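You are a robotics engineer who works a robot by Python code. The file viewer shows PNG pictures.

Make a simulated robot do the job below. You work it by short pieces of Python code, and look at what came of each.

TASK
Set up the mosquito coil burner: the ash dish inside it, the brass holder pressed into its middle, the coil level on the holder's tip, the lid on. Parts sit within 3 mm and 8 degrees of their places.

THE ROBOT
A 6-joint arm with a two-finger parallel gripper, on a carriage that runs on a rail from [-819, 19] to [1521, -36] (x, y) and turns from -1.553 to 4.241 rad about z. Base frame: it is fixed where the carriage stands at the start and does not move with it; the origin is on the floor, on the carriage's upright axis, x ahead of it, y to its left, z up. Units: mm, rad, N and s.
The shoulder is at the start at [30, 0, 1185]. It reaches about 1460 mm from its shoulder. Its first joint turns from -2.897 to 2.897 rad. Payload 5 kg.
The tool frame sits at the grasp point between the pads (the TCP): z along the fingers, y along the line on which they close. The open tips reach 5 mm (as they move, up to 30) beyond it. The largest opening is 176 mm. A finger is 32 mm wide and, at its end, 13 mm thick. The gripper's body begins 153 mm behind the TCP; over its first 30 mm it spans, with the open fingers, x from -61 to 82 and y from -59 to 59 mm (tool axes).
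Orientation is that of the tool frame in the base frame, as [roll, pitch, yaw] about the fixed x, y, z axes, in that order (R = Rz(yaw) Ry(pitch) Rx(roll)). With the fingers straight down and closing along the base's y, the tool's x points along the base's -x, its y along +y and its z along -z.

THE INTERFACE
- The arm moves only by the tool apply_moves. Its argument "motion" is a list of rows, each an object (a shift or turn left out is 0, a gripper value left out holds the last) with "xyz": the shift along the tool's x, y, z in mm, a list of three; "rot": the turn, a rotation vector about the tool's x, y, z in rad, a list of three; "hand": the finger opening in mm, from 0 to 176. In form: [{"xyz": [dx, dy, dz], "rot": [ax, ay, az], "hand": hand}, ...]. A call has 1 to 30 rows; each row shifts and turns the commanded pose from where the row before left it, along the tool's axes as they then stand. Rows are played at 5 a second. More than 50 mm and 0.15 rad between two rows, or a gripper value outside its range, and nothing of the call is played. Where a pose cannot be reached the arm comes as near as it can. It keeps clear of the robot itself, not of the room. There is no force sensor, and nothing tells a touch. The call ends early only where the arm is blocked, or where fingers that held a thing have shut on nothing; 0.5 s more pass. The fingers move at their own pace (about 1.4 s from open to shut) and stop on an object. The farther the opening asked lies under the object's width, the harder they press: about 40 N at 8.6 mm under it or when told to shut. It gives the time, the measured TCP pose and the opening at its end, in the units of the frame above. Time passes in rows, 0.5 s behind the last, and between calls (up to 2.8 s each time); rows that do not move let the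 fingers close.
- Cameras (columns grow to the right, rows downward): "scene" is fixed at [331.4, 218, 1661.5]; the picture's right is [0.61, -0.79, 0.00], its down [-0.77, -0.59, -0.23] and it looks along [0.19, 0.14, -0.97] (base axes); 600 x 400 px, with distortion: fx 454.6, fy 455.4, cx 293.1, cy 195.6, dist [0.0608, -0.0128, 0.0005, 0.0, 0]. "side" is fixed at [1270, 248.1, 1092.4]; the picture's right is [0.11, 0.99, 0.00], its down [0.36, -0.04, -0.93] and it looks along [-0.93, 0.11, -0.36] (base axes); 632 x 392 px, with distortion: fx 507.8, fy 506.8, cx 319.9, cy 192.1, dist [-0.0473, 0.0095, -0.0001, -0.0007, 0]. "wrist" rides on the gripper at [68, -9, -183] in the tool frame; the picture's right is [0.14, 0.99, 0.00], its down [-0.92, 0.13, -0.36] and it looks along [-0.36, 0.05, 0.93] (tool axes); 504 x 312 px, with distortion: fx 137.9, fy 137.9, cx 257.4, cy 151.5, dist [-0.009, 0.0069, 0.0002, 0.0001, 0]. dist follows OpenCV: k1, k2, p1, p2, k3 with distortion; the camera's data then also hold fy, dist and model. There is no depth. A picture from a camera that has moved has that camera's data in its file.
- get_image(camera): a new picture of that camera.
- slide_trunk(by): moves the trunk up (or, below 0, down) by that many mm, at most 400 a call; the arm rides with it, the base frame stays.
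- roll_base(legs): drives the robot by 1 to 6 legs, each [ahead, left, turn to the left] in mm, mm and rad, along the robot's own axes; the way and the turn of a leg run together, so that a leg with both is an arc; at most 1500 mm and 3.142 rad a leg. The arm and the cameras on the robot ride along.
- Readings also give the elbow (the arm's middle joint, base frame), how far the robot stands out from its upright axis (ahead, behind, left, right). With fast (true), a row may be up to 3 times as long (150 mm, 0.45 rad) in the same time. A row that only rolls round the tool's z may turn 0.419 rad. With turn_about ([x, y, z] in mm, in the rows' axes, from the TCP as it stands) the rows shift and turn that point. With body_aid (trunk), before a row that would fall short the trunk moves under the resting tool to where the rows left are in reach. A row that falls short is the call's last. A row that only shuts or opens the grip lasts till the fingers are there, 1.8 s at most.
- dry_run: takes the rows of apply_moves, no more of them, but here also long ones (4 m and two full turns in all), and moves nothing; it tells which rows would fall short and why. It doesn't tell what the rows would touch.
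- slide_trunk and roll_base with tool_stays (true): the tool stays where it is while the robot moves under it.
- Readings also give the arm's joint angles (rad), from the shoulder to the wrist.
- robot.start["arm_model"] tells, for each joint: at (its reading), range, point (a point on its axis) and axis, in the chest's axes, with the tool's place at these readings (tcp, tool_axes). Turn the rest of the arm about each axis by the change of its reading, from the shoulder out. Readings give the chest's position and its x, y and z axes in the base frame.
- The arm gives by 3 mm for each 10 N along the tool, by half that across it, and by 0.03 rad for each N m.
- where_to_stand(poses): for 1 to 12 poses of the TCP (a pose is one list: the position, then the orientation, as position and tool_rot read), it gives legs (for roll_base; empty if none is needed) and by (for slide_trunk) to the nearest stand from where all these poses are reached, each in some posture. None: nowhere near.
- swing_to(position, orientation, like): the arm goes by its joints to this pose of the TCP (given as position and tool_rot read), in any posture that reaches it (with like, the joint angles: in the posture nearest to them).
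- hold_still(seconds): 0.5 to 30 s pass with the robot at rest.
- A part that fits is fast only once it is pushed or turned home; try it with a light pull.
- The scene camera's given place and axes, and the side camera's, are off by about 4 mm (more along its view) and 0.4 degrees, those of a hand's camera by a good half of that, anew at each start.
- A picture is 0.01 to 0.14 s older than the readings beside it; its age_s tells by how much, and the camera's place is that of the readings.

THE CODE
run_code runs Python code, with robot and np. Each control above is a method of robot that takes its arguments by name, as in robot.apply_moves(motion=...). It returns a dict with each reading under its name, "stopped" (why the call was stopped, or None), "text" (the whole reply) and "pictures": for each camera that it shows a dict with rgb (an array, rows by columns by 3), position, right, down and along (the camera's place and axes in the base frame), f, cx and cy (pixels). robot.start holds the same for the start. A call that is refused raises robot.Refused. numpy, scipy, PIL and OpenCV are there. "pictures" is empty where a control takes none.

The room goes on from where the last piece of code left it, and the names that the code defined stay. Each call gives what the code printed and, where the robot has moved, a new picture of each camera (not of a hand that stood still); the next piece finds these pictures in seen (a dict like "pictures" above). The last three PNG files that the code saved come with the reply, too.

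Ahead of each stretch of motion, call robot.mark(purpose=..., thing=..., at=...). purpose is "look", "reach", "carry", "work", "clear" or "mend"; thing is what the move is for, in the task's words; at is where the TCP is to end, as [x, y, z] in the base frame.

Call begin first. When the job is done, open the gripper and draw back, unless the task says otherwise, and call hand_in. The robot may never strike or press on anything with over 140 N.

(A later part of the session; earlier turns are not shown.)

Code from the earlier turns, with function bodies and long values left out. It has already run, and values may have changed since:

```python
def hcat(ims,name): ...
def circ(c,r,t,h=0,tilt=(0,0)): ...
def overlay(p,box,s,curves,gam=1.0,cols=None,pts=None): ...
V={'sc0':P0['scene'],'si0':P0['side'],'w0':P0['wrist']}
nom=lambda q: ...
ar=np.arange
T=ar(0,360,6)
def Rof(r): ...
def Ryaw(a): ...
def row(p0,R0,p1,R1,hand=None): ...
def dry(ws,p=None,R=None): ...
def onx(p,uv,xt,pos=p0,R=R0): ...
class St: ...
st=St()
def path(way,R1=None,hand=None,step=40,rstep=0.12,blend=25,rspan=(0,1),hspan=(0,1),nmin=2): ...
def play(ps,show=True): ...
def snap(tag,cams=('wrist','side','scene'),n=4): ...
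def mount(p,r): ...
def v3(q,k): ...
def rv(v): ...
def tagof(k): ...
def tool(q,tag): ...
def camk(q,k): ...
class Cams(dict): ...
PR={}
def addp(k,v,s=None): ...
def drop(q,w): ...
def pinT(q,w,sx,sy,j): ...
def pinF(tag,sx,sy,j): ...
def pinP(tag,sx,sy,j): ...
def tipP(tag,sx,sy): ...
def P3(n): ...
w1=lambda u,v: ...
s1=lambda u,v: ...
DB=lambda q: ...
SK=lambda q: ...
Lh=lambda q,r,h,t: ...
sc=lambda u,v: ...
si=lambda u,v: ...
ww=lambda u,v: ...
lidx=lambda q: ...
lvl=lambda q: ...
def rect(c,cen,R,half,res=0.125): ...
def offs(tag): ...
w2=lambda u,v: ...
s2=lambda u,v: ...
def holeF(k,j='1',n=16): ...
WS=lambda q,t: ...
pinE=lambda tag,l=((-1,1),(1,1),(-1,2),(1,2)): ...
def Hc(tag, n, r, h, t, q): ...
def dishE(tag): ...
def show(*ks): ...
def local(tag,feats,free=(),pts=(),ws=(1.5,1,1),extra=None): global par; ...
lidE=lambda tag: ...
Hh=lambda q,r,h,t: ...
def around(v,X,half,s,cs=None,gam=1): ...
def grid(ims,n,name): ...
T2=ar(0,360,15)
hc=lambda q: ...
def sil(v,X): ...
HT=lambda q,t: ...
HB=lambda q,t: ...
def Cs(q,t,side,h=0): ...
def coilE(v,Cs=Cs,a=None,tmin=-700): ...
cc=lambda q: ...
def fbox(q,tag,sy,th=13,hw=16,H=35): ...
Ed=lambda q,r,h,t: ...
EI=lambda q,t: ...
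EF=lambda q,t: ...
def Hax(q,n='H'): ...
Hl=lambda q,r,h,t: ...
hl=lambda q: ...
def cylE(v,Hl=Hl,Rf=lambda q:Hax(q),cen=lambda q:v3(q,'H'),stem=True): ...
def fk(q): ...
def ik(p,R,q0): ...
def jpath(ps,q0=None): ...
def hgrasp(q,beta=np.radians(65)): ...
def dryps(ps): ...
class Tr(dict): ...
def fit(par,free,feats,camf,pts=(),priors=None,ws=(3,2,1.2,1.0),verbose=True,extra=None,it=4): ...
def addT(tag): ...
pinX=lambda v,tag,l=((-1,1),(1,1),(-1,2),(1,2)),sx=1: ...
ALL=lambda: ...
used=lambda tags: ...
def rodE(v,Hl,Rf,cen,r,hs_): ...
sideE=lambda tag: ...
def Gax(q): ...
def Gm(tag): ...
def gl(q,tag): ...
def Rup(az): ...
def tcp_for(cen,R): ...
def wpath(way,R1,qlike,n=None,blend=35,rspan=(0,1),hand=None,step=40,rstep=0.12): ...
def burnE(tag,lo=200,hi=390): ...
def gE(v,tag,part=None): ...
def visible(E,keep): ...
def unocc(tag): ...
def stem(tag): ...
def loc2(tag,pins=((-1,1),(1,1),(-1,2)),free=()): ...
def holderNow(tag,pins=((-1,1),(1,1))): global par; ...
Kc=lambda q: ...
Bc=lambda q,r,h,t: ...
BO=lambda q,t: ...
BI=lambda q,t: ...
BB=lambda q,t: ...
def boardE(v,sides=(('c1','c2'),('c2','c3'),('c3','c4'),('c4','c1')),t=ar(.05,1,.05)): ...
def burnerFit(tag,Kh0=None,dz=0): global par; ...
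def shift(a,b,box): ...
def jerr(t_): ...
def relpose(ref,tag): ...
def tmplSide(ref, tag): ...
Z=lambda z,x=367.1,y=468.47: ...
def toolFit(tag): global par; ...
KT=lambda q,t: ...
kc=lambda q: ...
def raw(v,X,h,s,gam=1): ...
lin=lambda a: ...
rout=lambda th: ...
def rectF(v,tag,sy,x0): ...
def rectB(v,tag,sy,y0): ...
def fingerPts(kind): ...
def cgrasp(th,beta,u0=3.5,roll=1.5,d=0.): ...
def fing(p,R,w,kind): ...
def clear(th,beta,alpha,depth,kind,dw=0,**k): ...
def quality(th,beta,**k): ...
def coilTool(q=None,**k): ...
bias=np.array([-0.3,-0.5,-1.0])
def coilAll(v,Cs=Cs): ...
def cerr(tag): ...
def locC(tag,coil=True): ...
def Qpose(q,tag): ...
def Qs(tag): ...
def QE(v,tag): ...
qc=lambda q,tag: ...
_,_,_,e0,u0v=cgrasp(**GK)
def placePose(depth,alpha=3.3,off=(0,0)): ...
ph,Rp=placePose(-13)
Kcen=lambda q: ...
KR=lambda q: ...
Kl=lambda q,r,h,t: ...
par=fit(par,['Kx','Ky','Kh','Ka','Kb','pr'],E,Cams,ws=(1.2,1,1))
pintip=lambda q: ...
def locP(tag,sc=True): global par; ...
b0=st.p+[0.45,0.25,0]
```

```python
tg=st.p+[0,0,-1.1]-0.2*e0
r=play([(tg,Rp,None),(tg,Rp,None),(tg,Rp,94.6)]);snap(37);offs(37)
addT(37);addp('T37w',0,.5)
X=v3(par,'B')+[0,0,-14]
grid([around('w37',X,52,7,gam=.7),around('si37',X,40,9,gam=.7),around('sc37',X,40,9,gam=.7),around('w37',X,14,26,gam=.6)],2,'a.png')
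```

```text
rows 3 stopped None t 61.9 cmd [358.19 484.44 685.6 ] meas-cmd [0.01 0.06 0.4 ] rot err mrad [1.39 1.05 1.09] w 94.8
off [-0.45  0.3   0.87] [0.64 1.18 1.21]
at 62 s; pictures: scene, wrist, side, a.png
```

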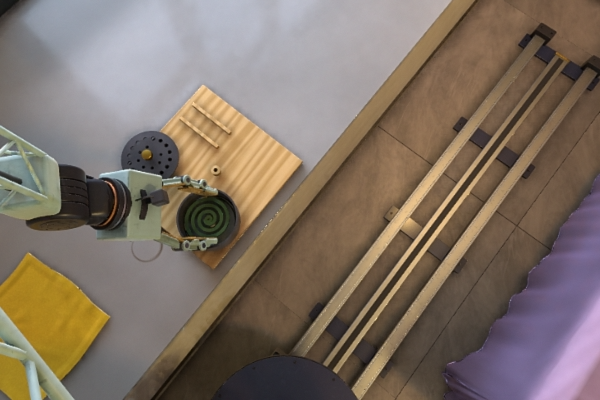

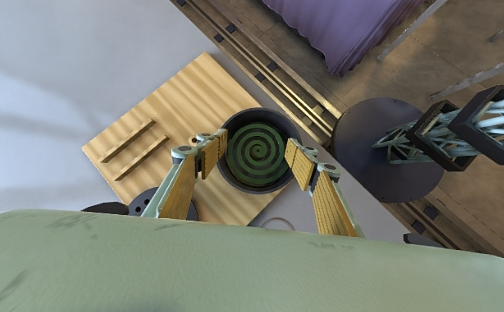

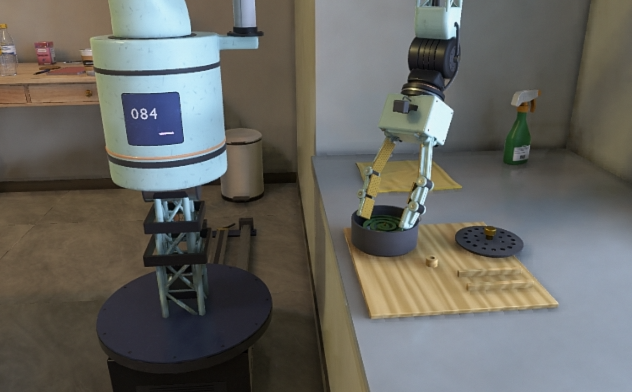

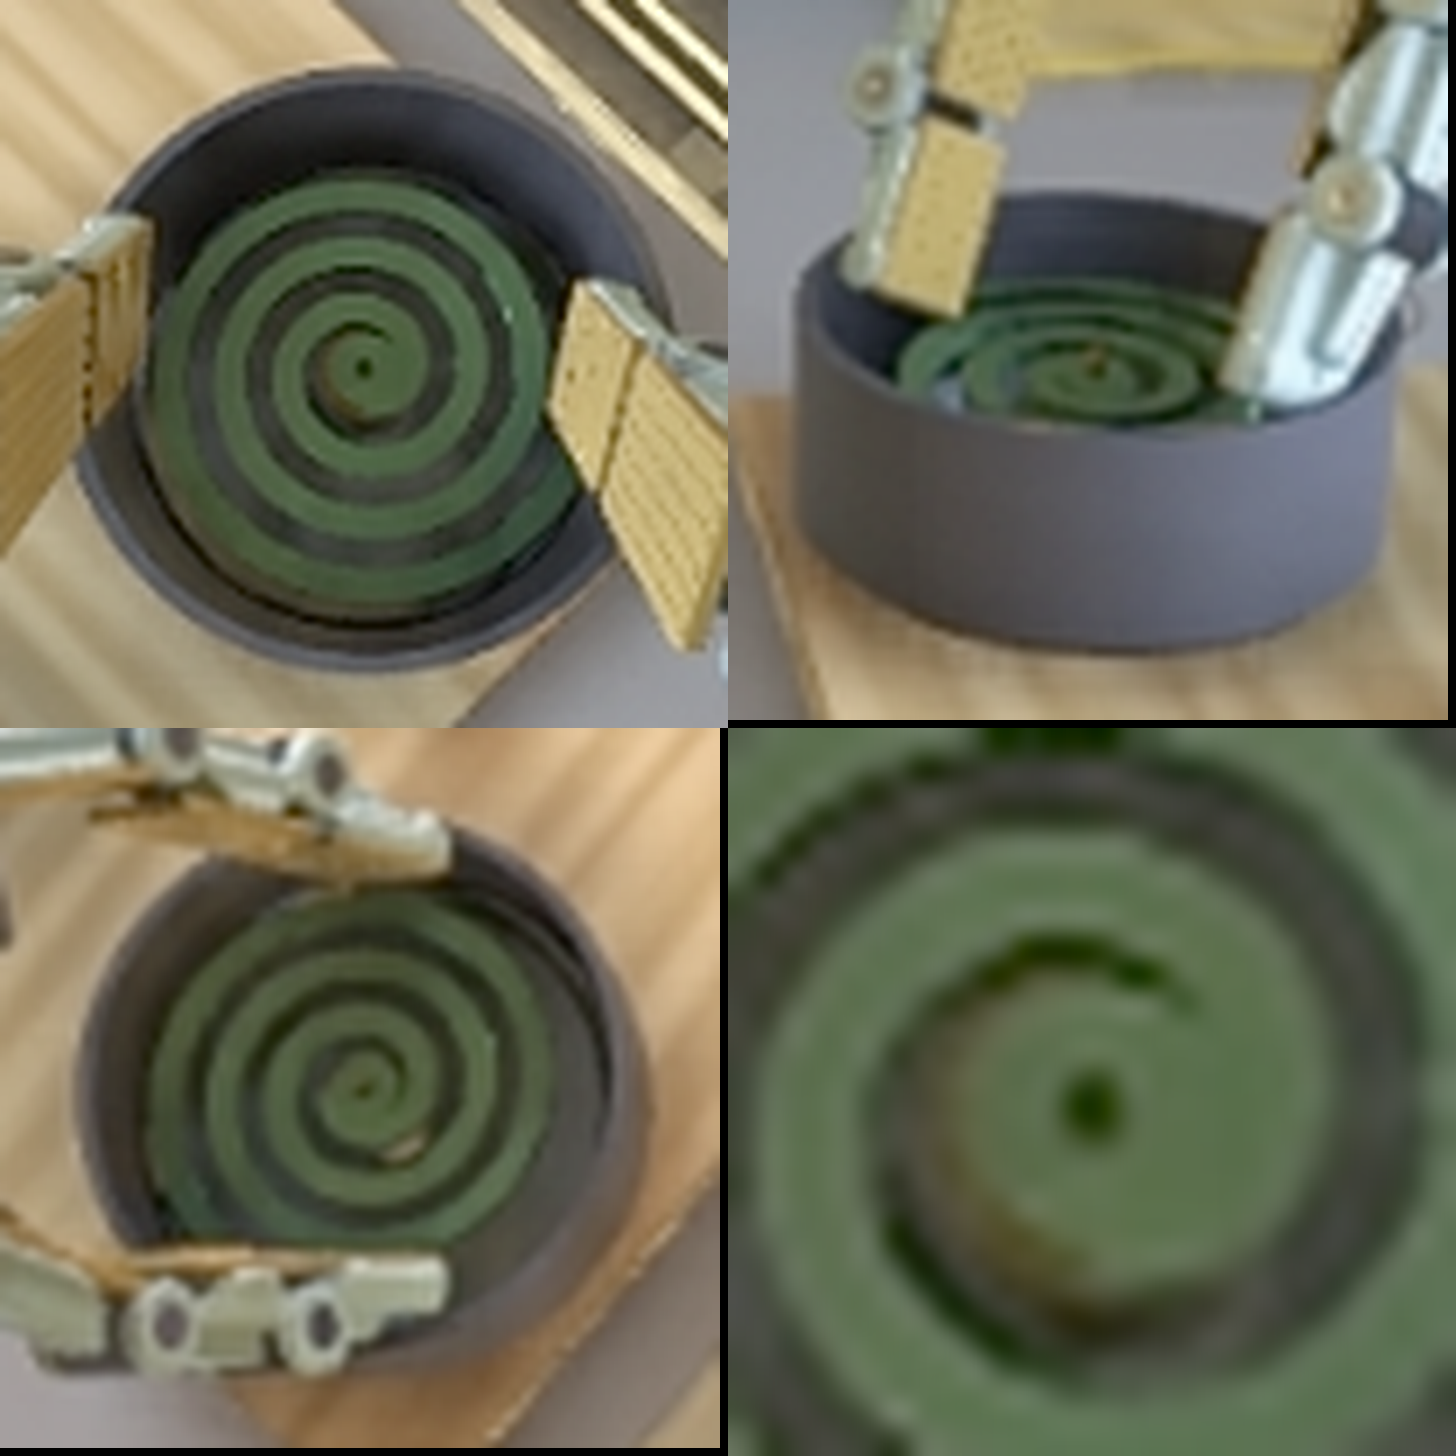

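```python
par.update(Ux=par['Bx'],Uy=par['By'],Uz=par['Bz']-17.8,Urx=0,Ury=0,Urz=0)
def Us(q,t,side,h=0):
    t=np.atleast_1d(t);r=q['cr0']+q['cp']*t/360+side*q['cw']/2;tt=np.radians(t)
    return np.c_[r*np.cos(tt),r*np.sin(tt),h+0*tt]@rv(v3(q,'Ur')).T+v3(q,'U')
def inrim(v,X):
    o=camk(par,v)['position'];Y=X+(o-X)*(par['Bz']-X[2])/(o[2]-X[2]);return np.hypot(*(Y-v3(par,'B'))[:2])<59
def UE(v,tag=None):
    E=visible(coilE(v,Us,sil(v,v3(par,'U'))),inrim);return visible(E,unocc(tag)) if tag else E
tag=37;w='w37'
E=pinX('sc37',37)+boardE(w,(('c1','c2'),),ar(.05,.98,.05))+boardE(w,(('c4','c1'),),ar(.6,.98,.05))+visible([(w,BO,ar(0,360,5))],unocc(tag))+UE('w37',37)+UE('sc37',37)+UE('si37',37)
UK=['Ux','Uy','Uz','Urx','Ury','Urz']
par=fit(par,addT(37)+UK,E,Cams,(),PR,ws=(1.5,1,1));print('coil top centre - rim centre',v3(par,'U')-v3(par,'B'),'tilt deg',np.degrees(v3(par,'Ur')))
print('burner',shift('si33','si37',(362,249,412,259)),shift('si33','si37',(412,228,424,250)))
show('lkx','lky','lkz','lx','ly','lh1','la','lb')
kn=lambda q:[circ(v3(q,'lk'),r_,T2,h) for r_,h in((11,0),(12,-3),(11,-14),(7,-14),(7,-24))]+[Lh(q,67.7,h,T) for h in(0,-3)]
grid([around(v,v3(par,'lk')-[0,0,15],h_,s_,c_,gam=.7) for c_ in(kn(par),[]) for v,h_,s_ in(('si33',38,7),('w2',38,7),('w3',38,7))],3,'a.png')
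```

```text
T37px=-0.01±0.08, T37py=-0.35±0.07, T37pz=-0.44±0.16, T37rx=-0.0011±0.0007, T37ry=-0.0027±0.0007, T37rz=-0.0021±0.0007, Ux=358.97±0.08, Uy=480.91±0.07, Uz=652.44±0.12, Urx=-0.0128±0.0054, Ury=0.0010±0.0044, Urz=-0.0386±0.0202
rms [1.2, 0.6, 0.8, 0.6, 0.9, 1.7, 0.5, 0.6, 0.7, 0.6, 0.7, 0.6, 0.4]
coil top centre - rim centre [  0.1    0.42 -17.11] tilt deg [-0.74  0.06 -2.21]
burner [-0. -0.] [-0.01  0.02]
lkx=389.20, lky=694.06, lkz=649.25, lx=389.19, ly=694.12, lh1=2.78, la=0.0006008, lb=-0.002331 | sd [0.0, 0.0, 0.0, 0.0, 0.0, 0.0, 0.0, 0.0]
at 62 s; pictures: a.png
```

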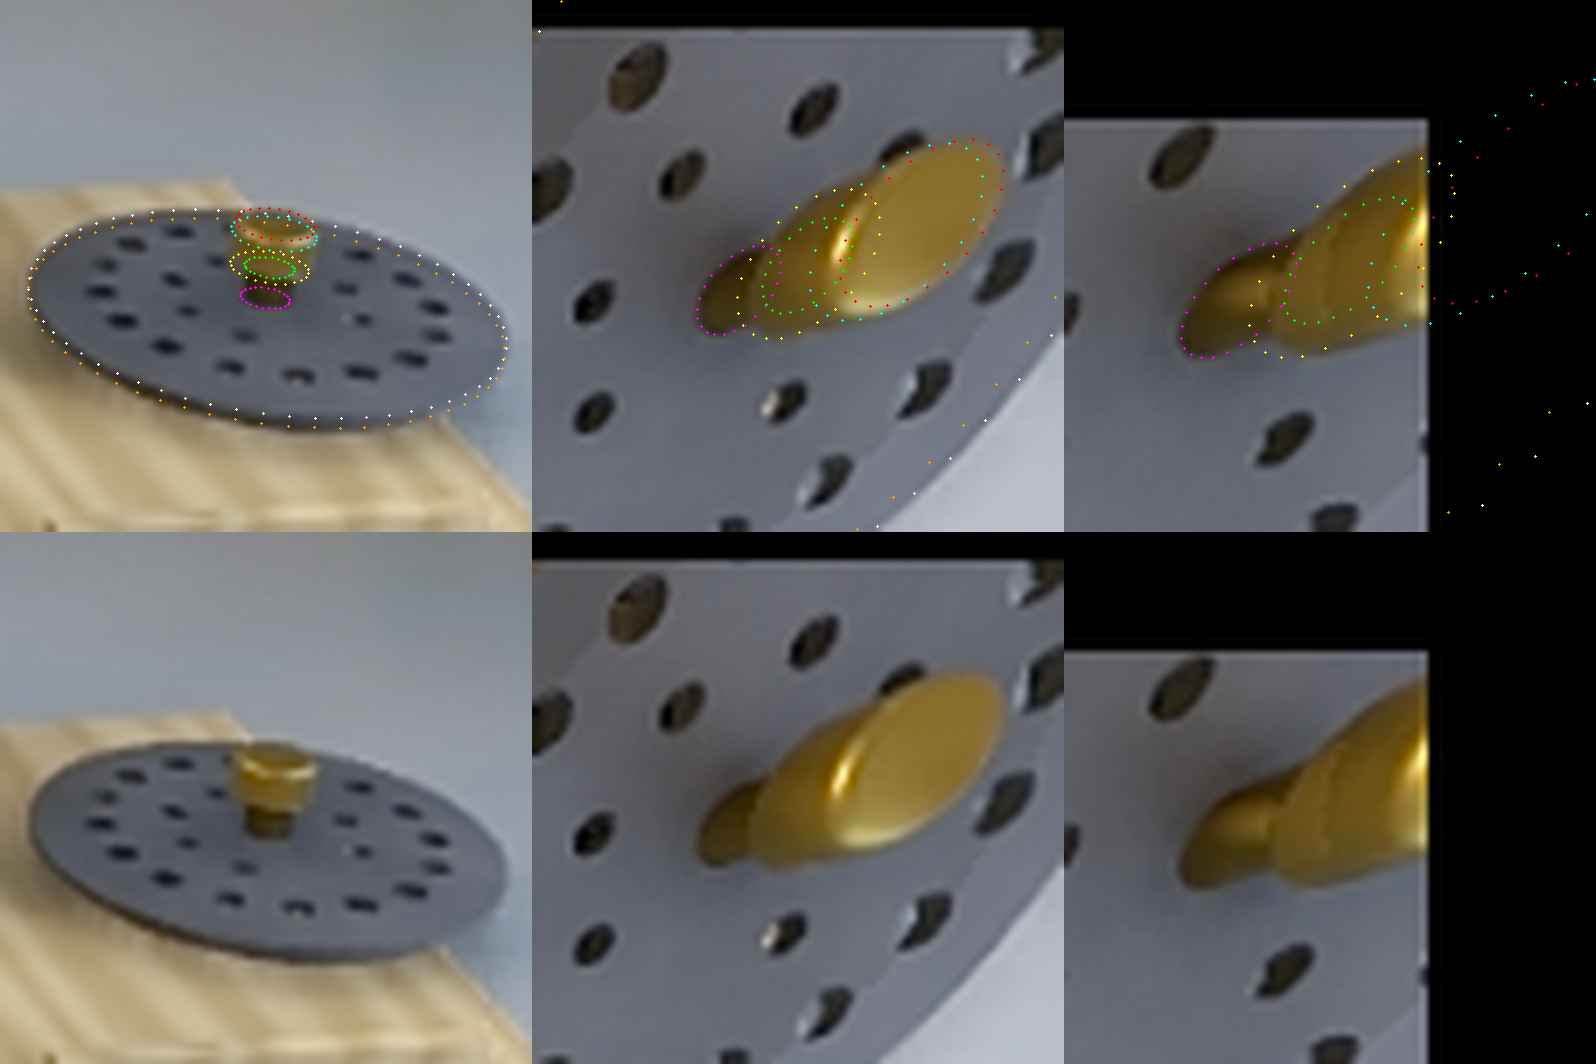

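```python
robot.mark(purpose='clear',thing='coil',at=[358,484,716])
b0=st.p.copy()
r=play([(b0+[0,0,d],Rp,h) for d,h in((2.5,None),(7,91),(15,None),(25,None),(31,None))]);snap(38,n=3);offs(38)
print('burner',shift('si33','si38',(362,249,412,259)),shift('si33','si38',(412,228,424,250)))
Rl=Ryaw(np.radians(128.5));pl=np.array([par['lkx'],par['lky'],658.5])
if r['stopped'] is None and np.abs(shift('si33','si38',(362,249,412,259))).max()<1:
    robot.mark(purpose='reach',thing='lid',at=[round(float(v),1) for v in pl])
    ps=path([st.p+[3,25,22],pl+[-1,-8,70],pl+[0,0,28]-bias],Rl,hand=42,step=36,blend=35,rspan=(0,.85));print(dryps(ps))
    r=play(ps);snap(39);offs(39)
    addT(39);addp('T39w',0,1)
    X=v3(par,'B')+[0,0,-14]
    grid([around('w39',v3(par,'lk'),52,7,kn(par)),around('si39',X,40,9,gam=.7),around('sc39',X,40,9,gam=.7),around('w39',X,60,6,gam=.7)],2,'a.png')
```

```text
rows 5 stopped None t 63.4 cmd [358.19 484.44 716.6 ] meas-cmd [-0.99 -0.94 -0.3 ] rot err mrad [1.39 1.05 3.09] w 91.0
off [-0.02 -0.41 -0.75] [1.37 1.5  2.6 ]
burner [-0.01  0.  ] [-0.03 -0.04]
every row is in reach
rows 9 stopped None t 65.7 cmd [389.5  694.56 687.5 ] meas-cmd [ 0.2  -0.66  0.8 ] rot err mrad [-6.31 -1.7  -2.16] w 41.5
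off [ 0.65 -0.89  0.95] [-5.41 -1.4  -2.03]
at 66 s; pictures: scene, wrist, side, a.png
```

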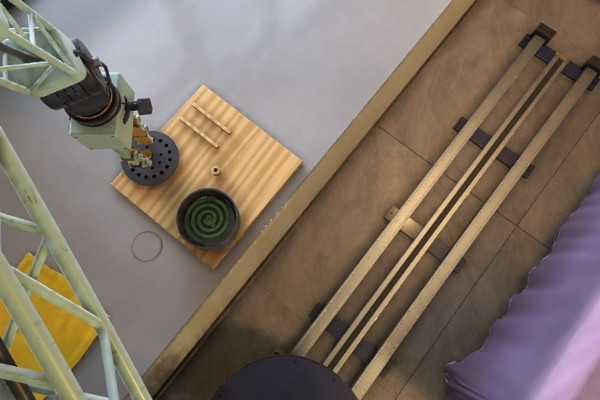

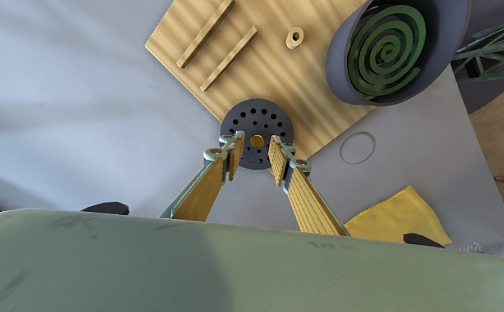

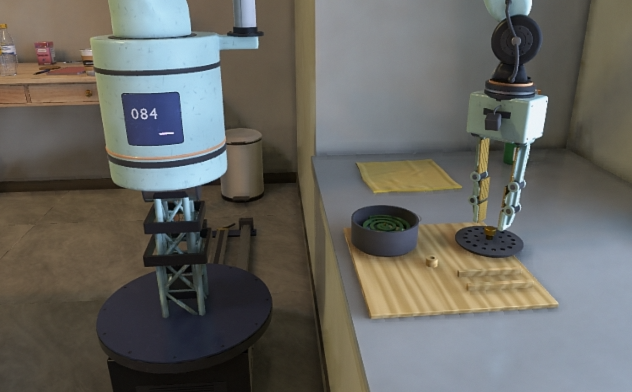

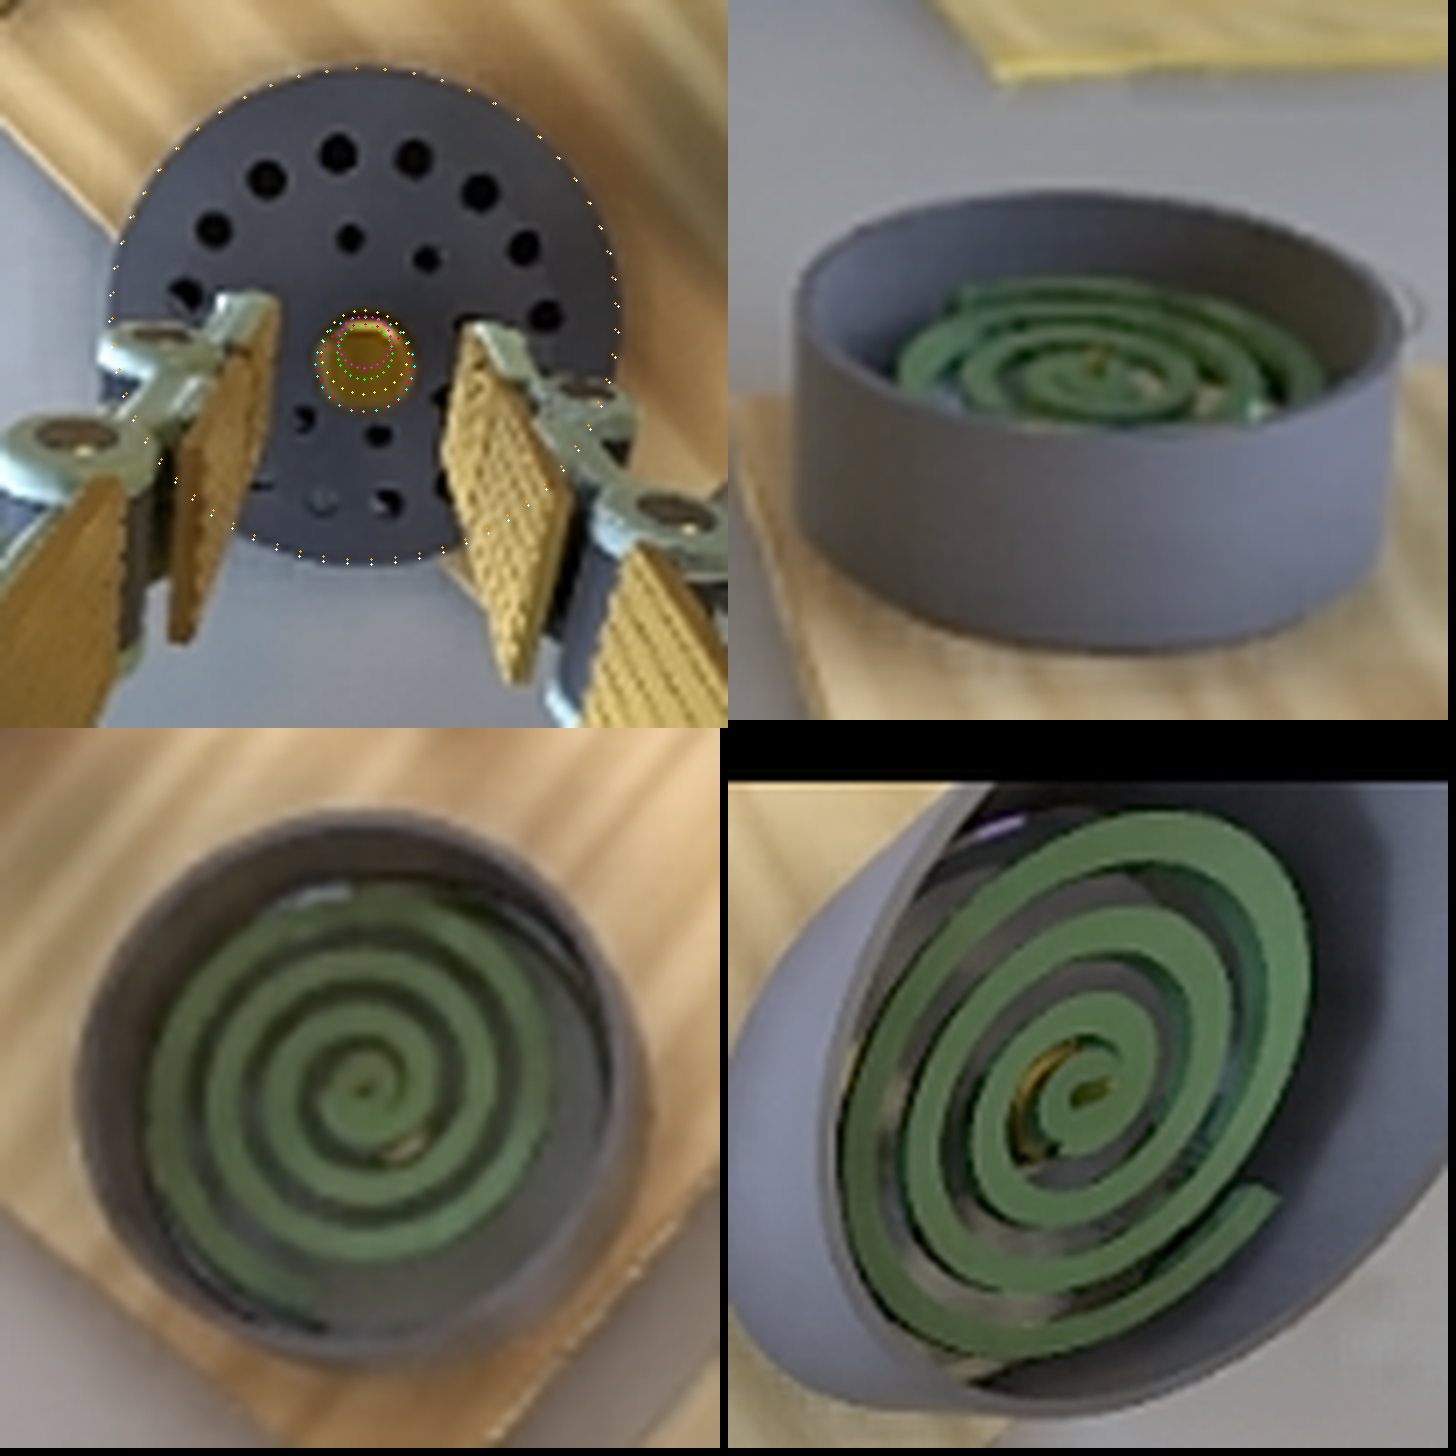

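```python
w='w39'
E=pinX('si39',39)+visible([(w,holeF(k),ar(0,360,60)) for k in range(16) if 230<(par['lp1']+k*22.5)%360<360],unocc(39))+[(w,WS,ar(0,360,40)),(w,BI,ar(20,200,6)),(w,BB,ar(40,130,8))]+UE(w)+UE('sc39')+UE('si39')
par=fit(par,addT(39)+UK,E,Cams,(),PR,ws=(1.5,1,1));dU=v3(par,'U')-v3(par,'B');print('coil top centre - rim centre',dU,'tilt deg',np.degrees(v3(par,'Ur')))
print(tool(par,39)[0])
if abs(dU[2]+17.7)<1.5:
    tg=pl-np.array([0,-0.7,-0.5])
    ps=path([tg],step=12,nmin=4);ps.append((tg,Rl,15.5))
    r=play(ps);snap(40);offs(40);addT(40);addp('T40w',0,1)
    hcat([around('w40',v3(par,'lk'),55,7,kn(par)),around('si40',v3(par,'lk'),42,9)],'a.png')
```

```text
T39px=-0.13±0.12, T39py=0.37±0.08, T39pz=-0.42±0.14, T39rx=-0.0008±0.0007, T39ry=0.0008±0.0009, T39rz=-0.0001±0.0006, Ux=358.98±0.08, Uy=480.99±0.07, Uz=652.29±0.09, Urx=-0.0130±0.0025, Ury=0.0050±0.0029, Urz=-0.0120±0.0193
rms [0.5, 0.6, 0.6, 0.4, 0.3, 1.0, 1.3, 0.5, 0.5, 0.4, 0.5, 0.8, 0.4, 0.5, 0.9, 0.7, 0.6, 0.4, 0.7]
coil top centre - rim centre [  0.11   0.5  -17.26] tilt deg [-0.74  0.29 -0.69]
[390.02 694.03 688.03]
rows 5 stopped None t 67.9 cmd [389.2  694.76 659.  ] meas-cmd [-0.1  -1.76 -1.5 ] rot err mrad [-0.57 -2.49 -0.15] w 23.7
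off [ 0.76 -0.65 -0.94] [-0.27 -1.81 -0.75]
at 68 s; pictures: scene, wrist, side, a.png
```

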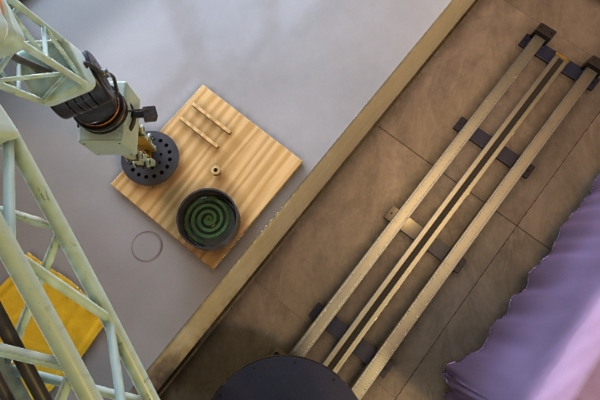

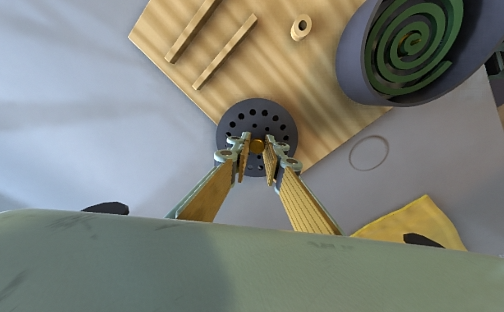

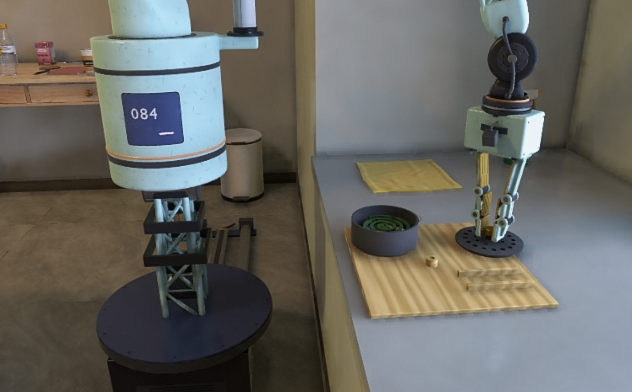

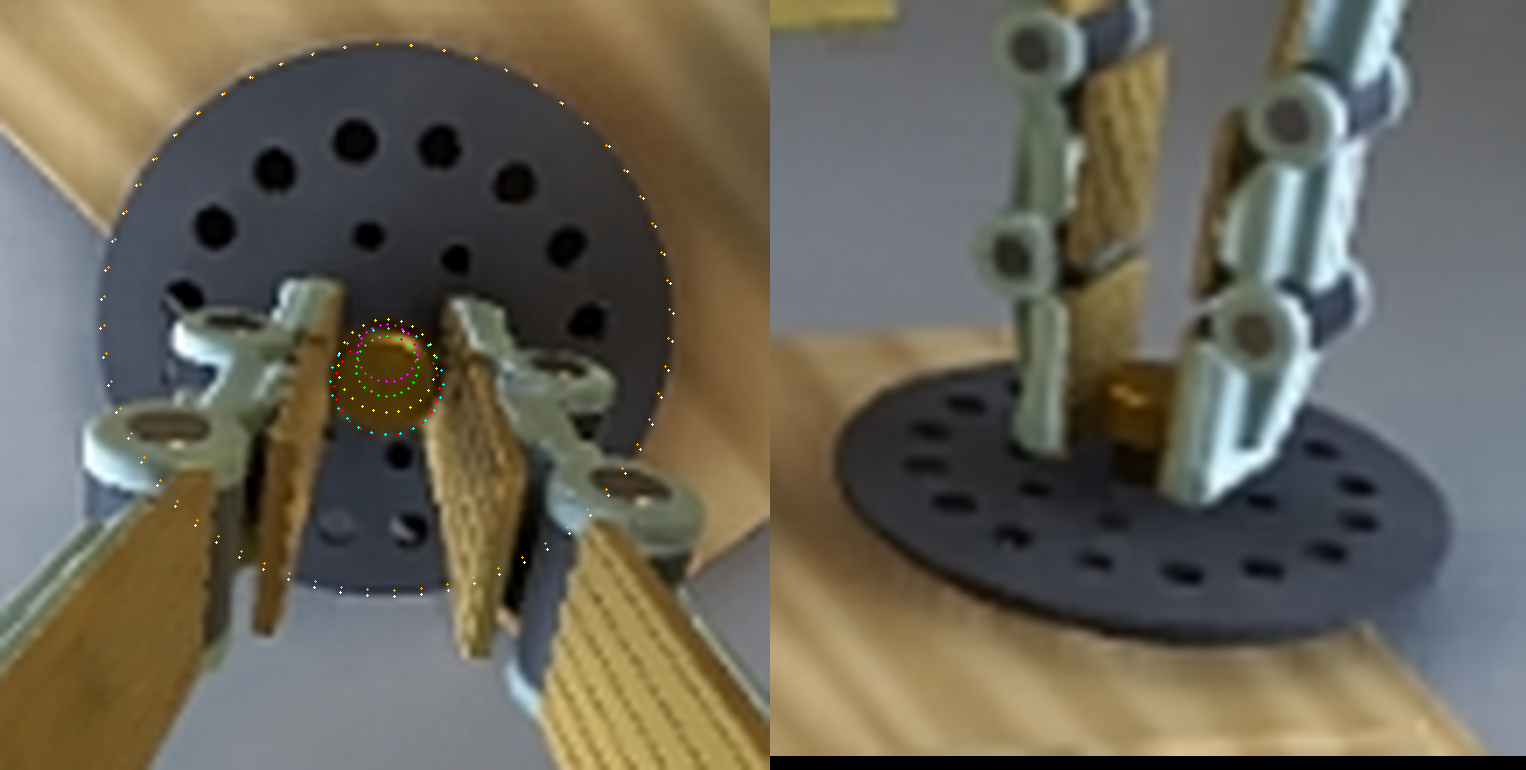

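```python
ph=np.array([par['Bx']+0.5,par['By'],722.])
robot.mark(purpose='carry',thing='lid',at=[round(float(ph[0]),1),round(float(ph[1]),1),708])
b0=st.p.copy();pre=[(b0+[0,0,d],Rl,None) for d in(3,9)]
st.p=b0+[0,0,9];ps=pre+path([b0+[0,0,88],ph+[2,14,24],ph+[0,0,6]-bias],step=26,blend=40)+[(ph+[0,0,2]-bias,Rl,None),(ph-bias,Rl,None)];st.p=b0
print(len(ps),dryps(ps),jpath(ps)[-1])
r=play(ps);snap(41);offs(41);addT(41);addp('T41w',-.8,1)
X=tool(par,41)[0]-[0,0,35]
grid([around('w41',X,55,7,[BO(par,T)],gam=.7),around('si41',X,42,9,gam=.7),around('sc41',X,42,9,gam=.7)],2,'a.png')
```

```text
17 every row is in reach [-0.97  0.95 -0.    2.23 -0.   -0.03 -1.27]
rows 17 stopped None t 71.7 cmd [359.67 480.99 723.  ] meas-cmd [-0.47 -0.39 -1.3 ] rot err mrad [-0.57 -2.49 -0.15] w 23.7
off [-0.11 -0.35 -1.22] [-0.36 -0.86 -0.23]
at 72 s; pictures: scene, wrist, side, a.png
```

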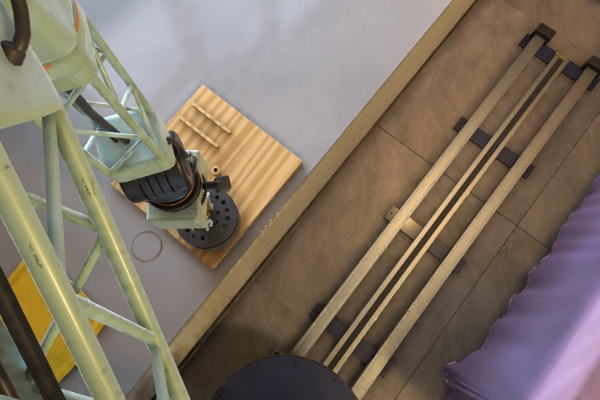

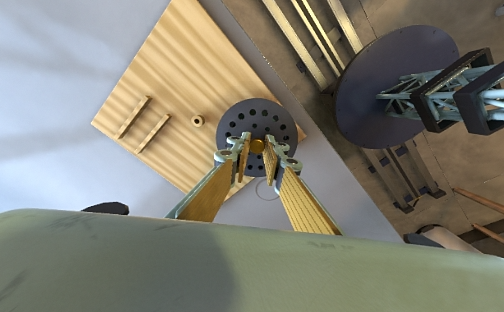

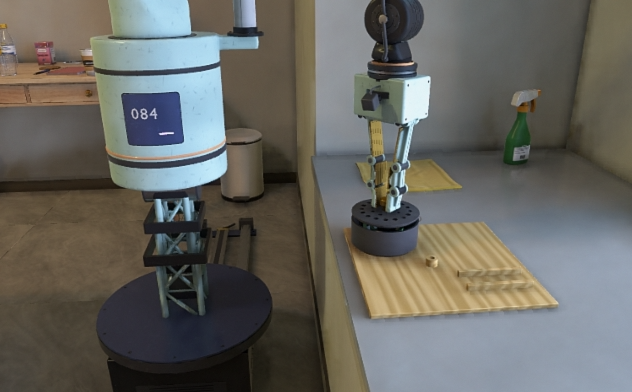

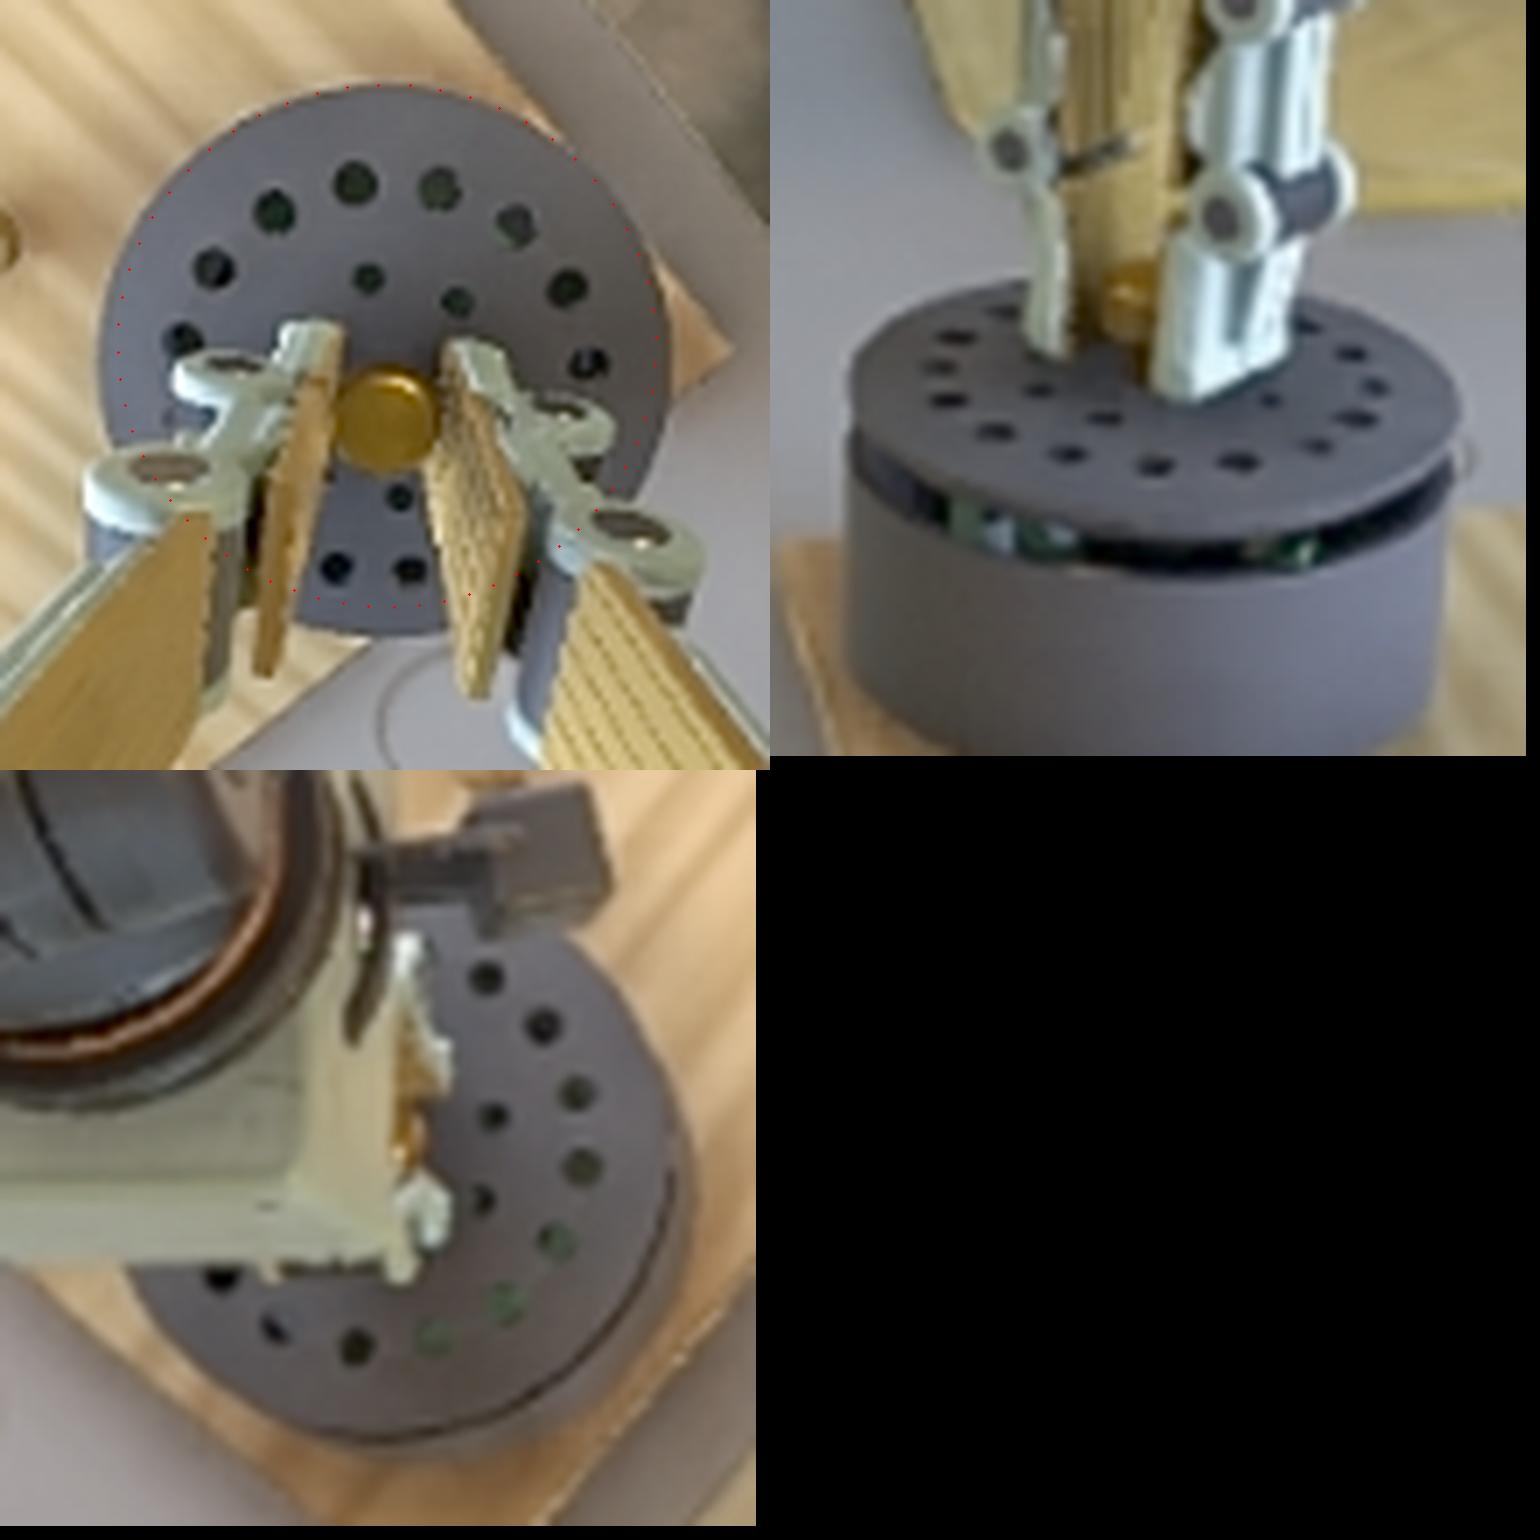

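```python
print(st.last['joint angles'])
Nh=lambda q,r,h,t:circ(v3(q,'N'),r,t,h,(q['Na'],q['Nb']))
def nhole(k): return lambda q,t:circ(Nh(q,q['lr1'],0,q['Np']+k*22.5)[0],q['lhr'],t)
def locL(tag,z0,held=True):
    global par
    w=f'w{tag}';ks=addT(tag);addp(f'T{tag}w',-.8 if held else 0,1)
    par.update(Nx=par['Bx'],Ny=par['By'],Nz=z0,Na=0,Nb=0,Np=par['lp1'],NR=68)
    ang=lambda k:(par['lp1']+k*22.5)%360
    E=pinX(f'si{tag}',tag)+[(w,WS,ar(0,360,30))]+boardE(w,(('c1','c2'),),ar(.05,.8,.05))+boardE(w,(('c2','c3'),),ar(.25,.55,.05))+boardE(w,(('c4','c1'),),ar(.4,.98,.05))
    H=[(w,nhole(k),ar(0,360,45)) for k in range(16) if ang(k)>235 or ang(k)<15 or 110<ang(k)<150]+[(f'si{tag}',nhole(k),np.array([80,100,260,280,0,180])) for k in range(16)]+[(f'sc{tag}',nhole(k),ar(0,360,60)) for k in range(16) if ang(k)>205 or ang(k)<15]+[(w,lambda q,t:Nh(q,q['NR'],-4,t),ar(0,360,6))]
    par=fit(par,ks+['Nx','Ny','Nz','Na','Nb','Np','NR'],E+visible(H,unocc(tag)),Cams,(),PR,ws=(1.5,1.1,1),verbose=False)
    print('lid - rim centre',v3(par,'N')-v3(par,'B'),'tilt deg',np.degrees([par['Na'],par['Nb']]),'tool',tool(par,tag)[0],'meas-cmd',tool(par,tag)[0]-V[w]['cmd']);show('Nx','Ny','Nz','Na','Nb','NR')
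    cs=[Nh(par,par['lr1'],0,par['Np']+ar(16)*22.5),Nh(par,par['NR'],-4,T),BO(par,T)];X=v3(par,'N')
    grid([around(f'si{tag}',X-[0,0,15],42,9,cs,gam=.7),around(f'sc{tag}',X,42,9,cs,gam=.7),around(f'si{tag}',X-[0,0,15],42,9,gam=.7),around(w,X,54,7,cs,gam=.7)],2,'a.png')
locL(41,688.7)
```

```text
[-0.97, 0.949, 0.0, 2.229, 0.028, -0.035, -1.299]
lid - rim centre [ 0.52  0.16 18.53] tilt deg [ 0.12 -0.07] tool [359.64 480.41 722.04] meas-cmd [-0.03 -0.57 -0.96]
Nx=359.39, Ny=480.64, Nz=688.08, Na=0.002048, Nb=-0.001263, NR=68.26 | sd [0.122, 0.092, 0.139, 0.003, 0.003, 0.106]
at 72 s; pictures: a.png
```

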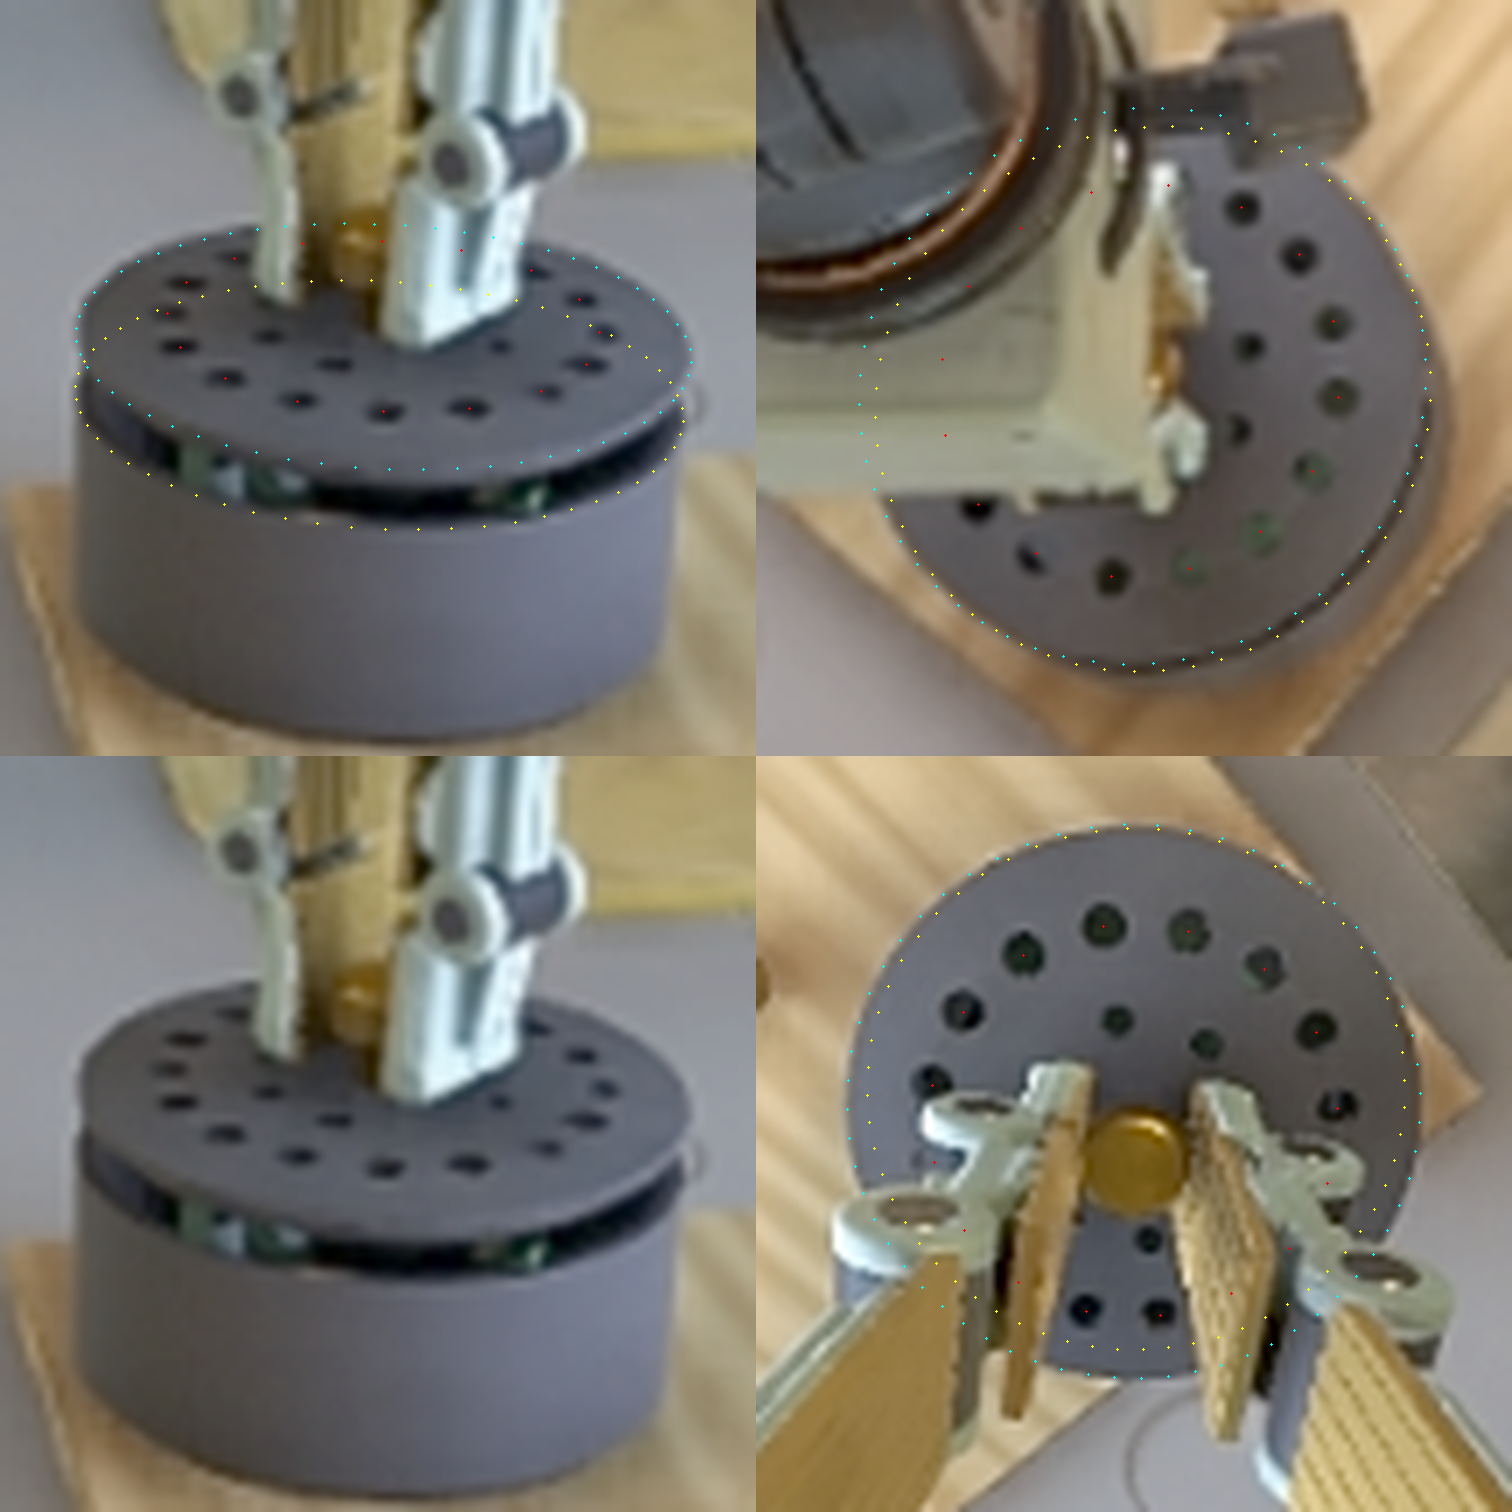

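```python
b0=st.p+[-0.4,0,0]
r=play([(b0-[0,0,d],Rl,None) for d in(2.5,5.5,8.5,11.5,14)]);snap(42);offs(42);locL(42,675)
print('burner',shift('si33','si42',(362,249,412,259)),shift('si33','si42',(412,228,424,250)))
```

```text
rows 5 stopped None t 72.9 cmd [359.27 480.99 709.  ] meas-cmd [ 0.93 -0.19 -0.4 ] rot err mrad [-1.93 -0.78 -0.16] w 23.7
off [ 1.71 -0.14 -0.52] [-1.53  0.1  -0.63]
lid - rim centre [0.99 0.37 5.71] tilt deg [ 0.17 -0.07] tool [360.14 480.69 709.39] meas-cmd [ 0.87 -0.29  0.39]
Nx=359.86, Ny=480.86, Nz=675.26, Na=0.003008, Nb=-0.001152, NR=68.28 | sd [0.121, 0.091, 0.139, 0.003, 0.003, 0.107]
burner [0.04 0.01] [0.17 0.35]
at 73 s; pictures: scene, wrist, side, a.png
```

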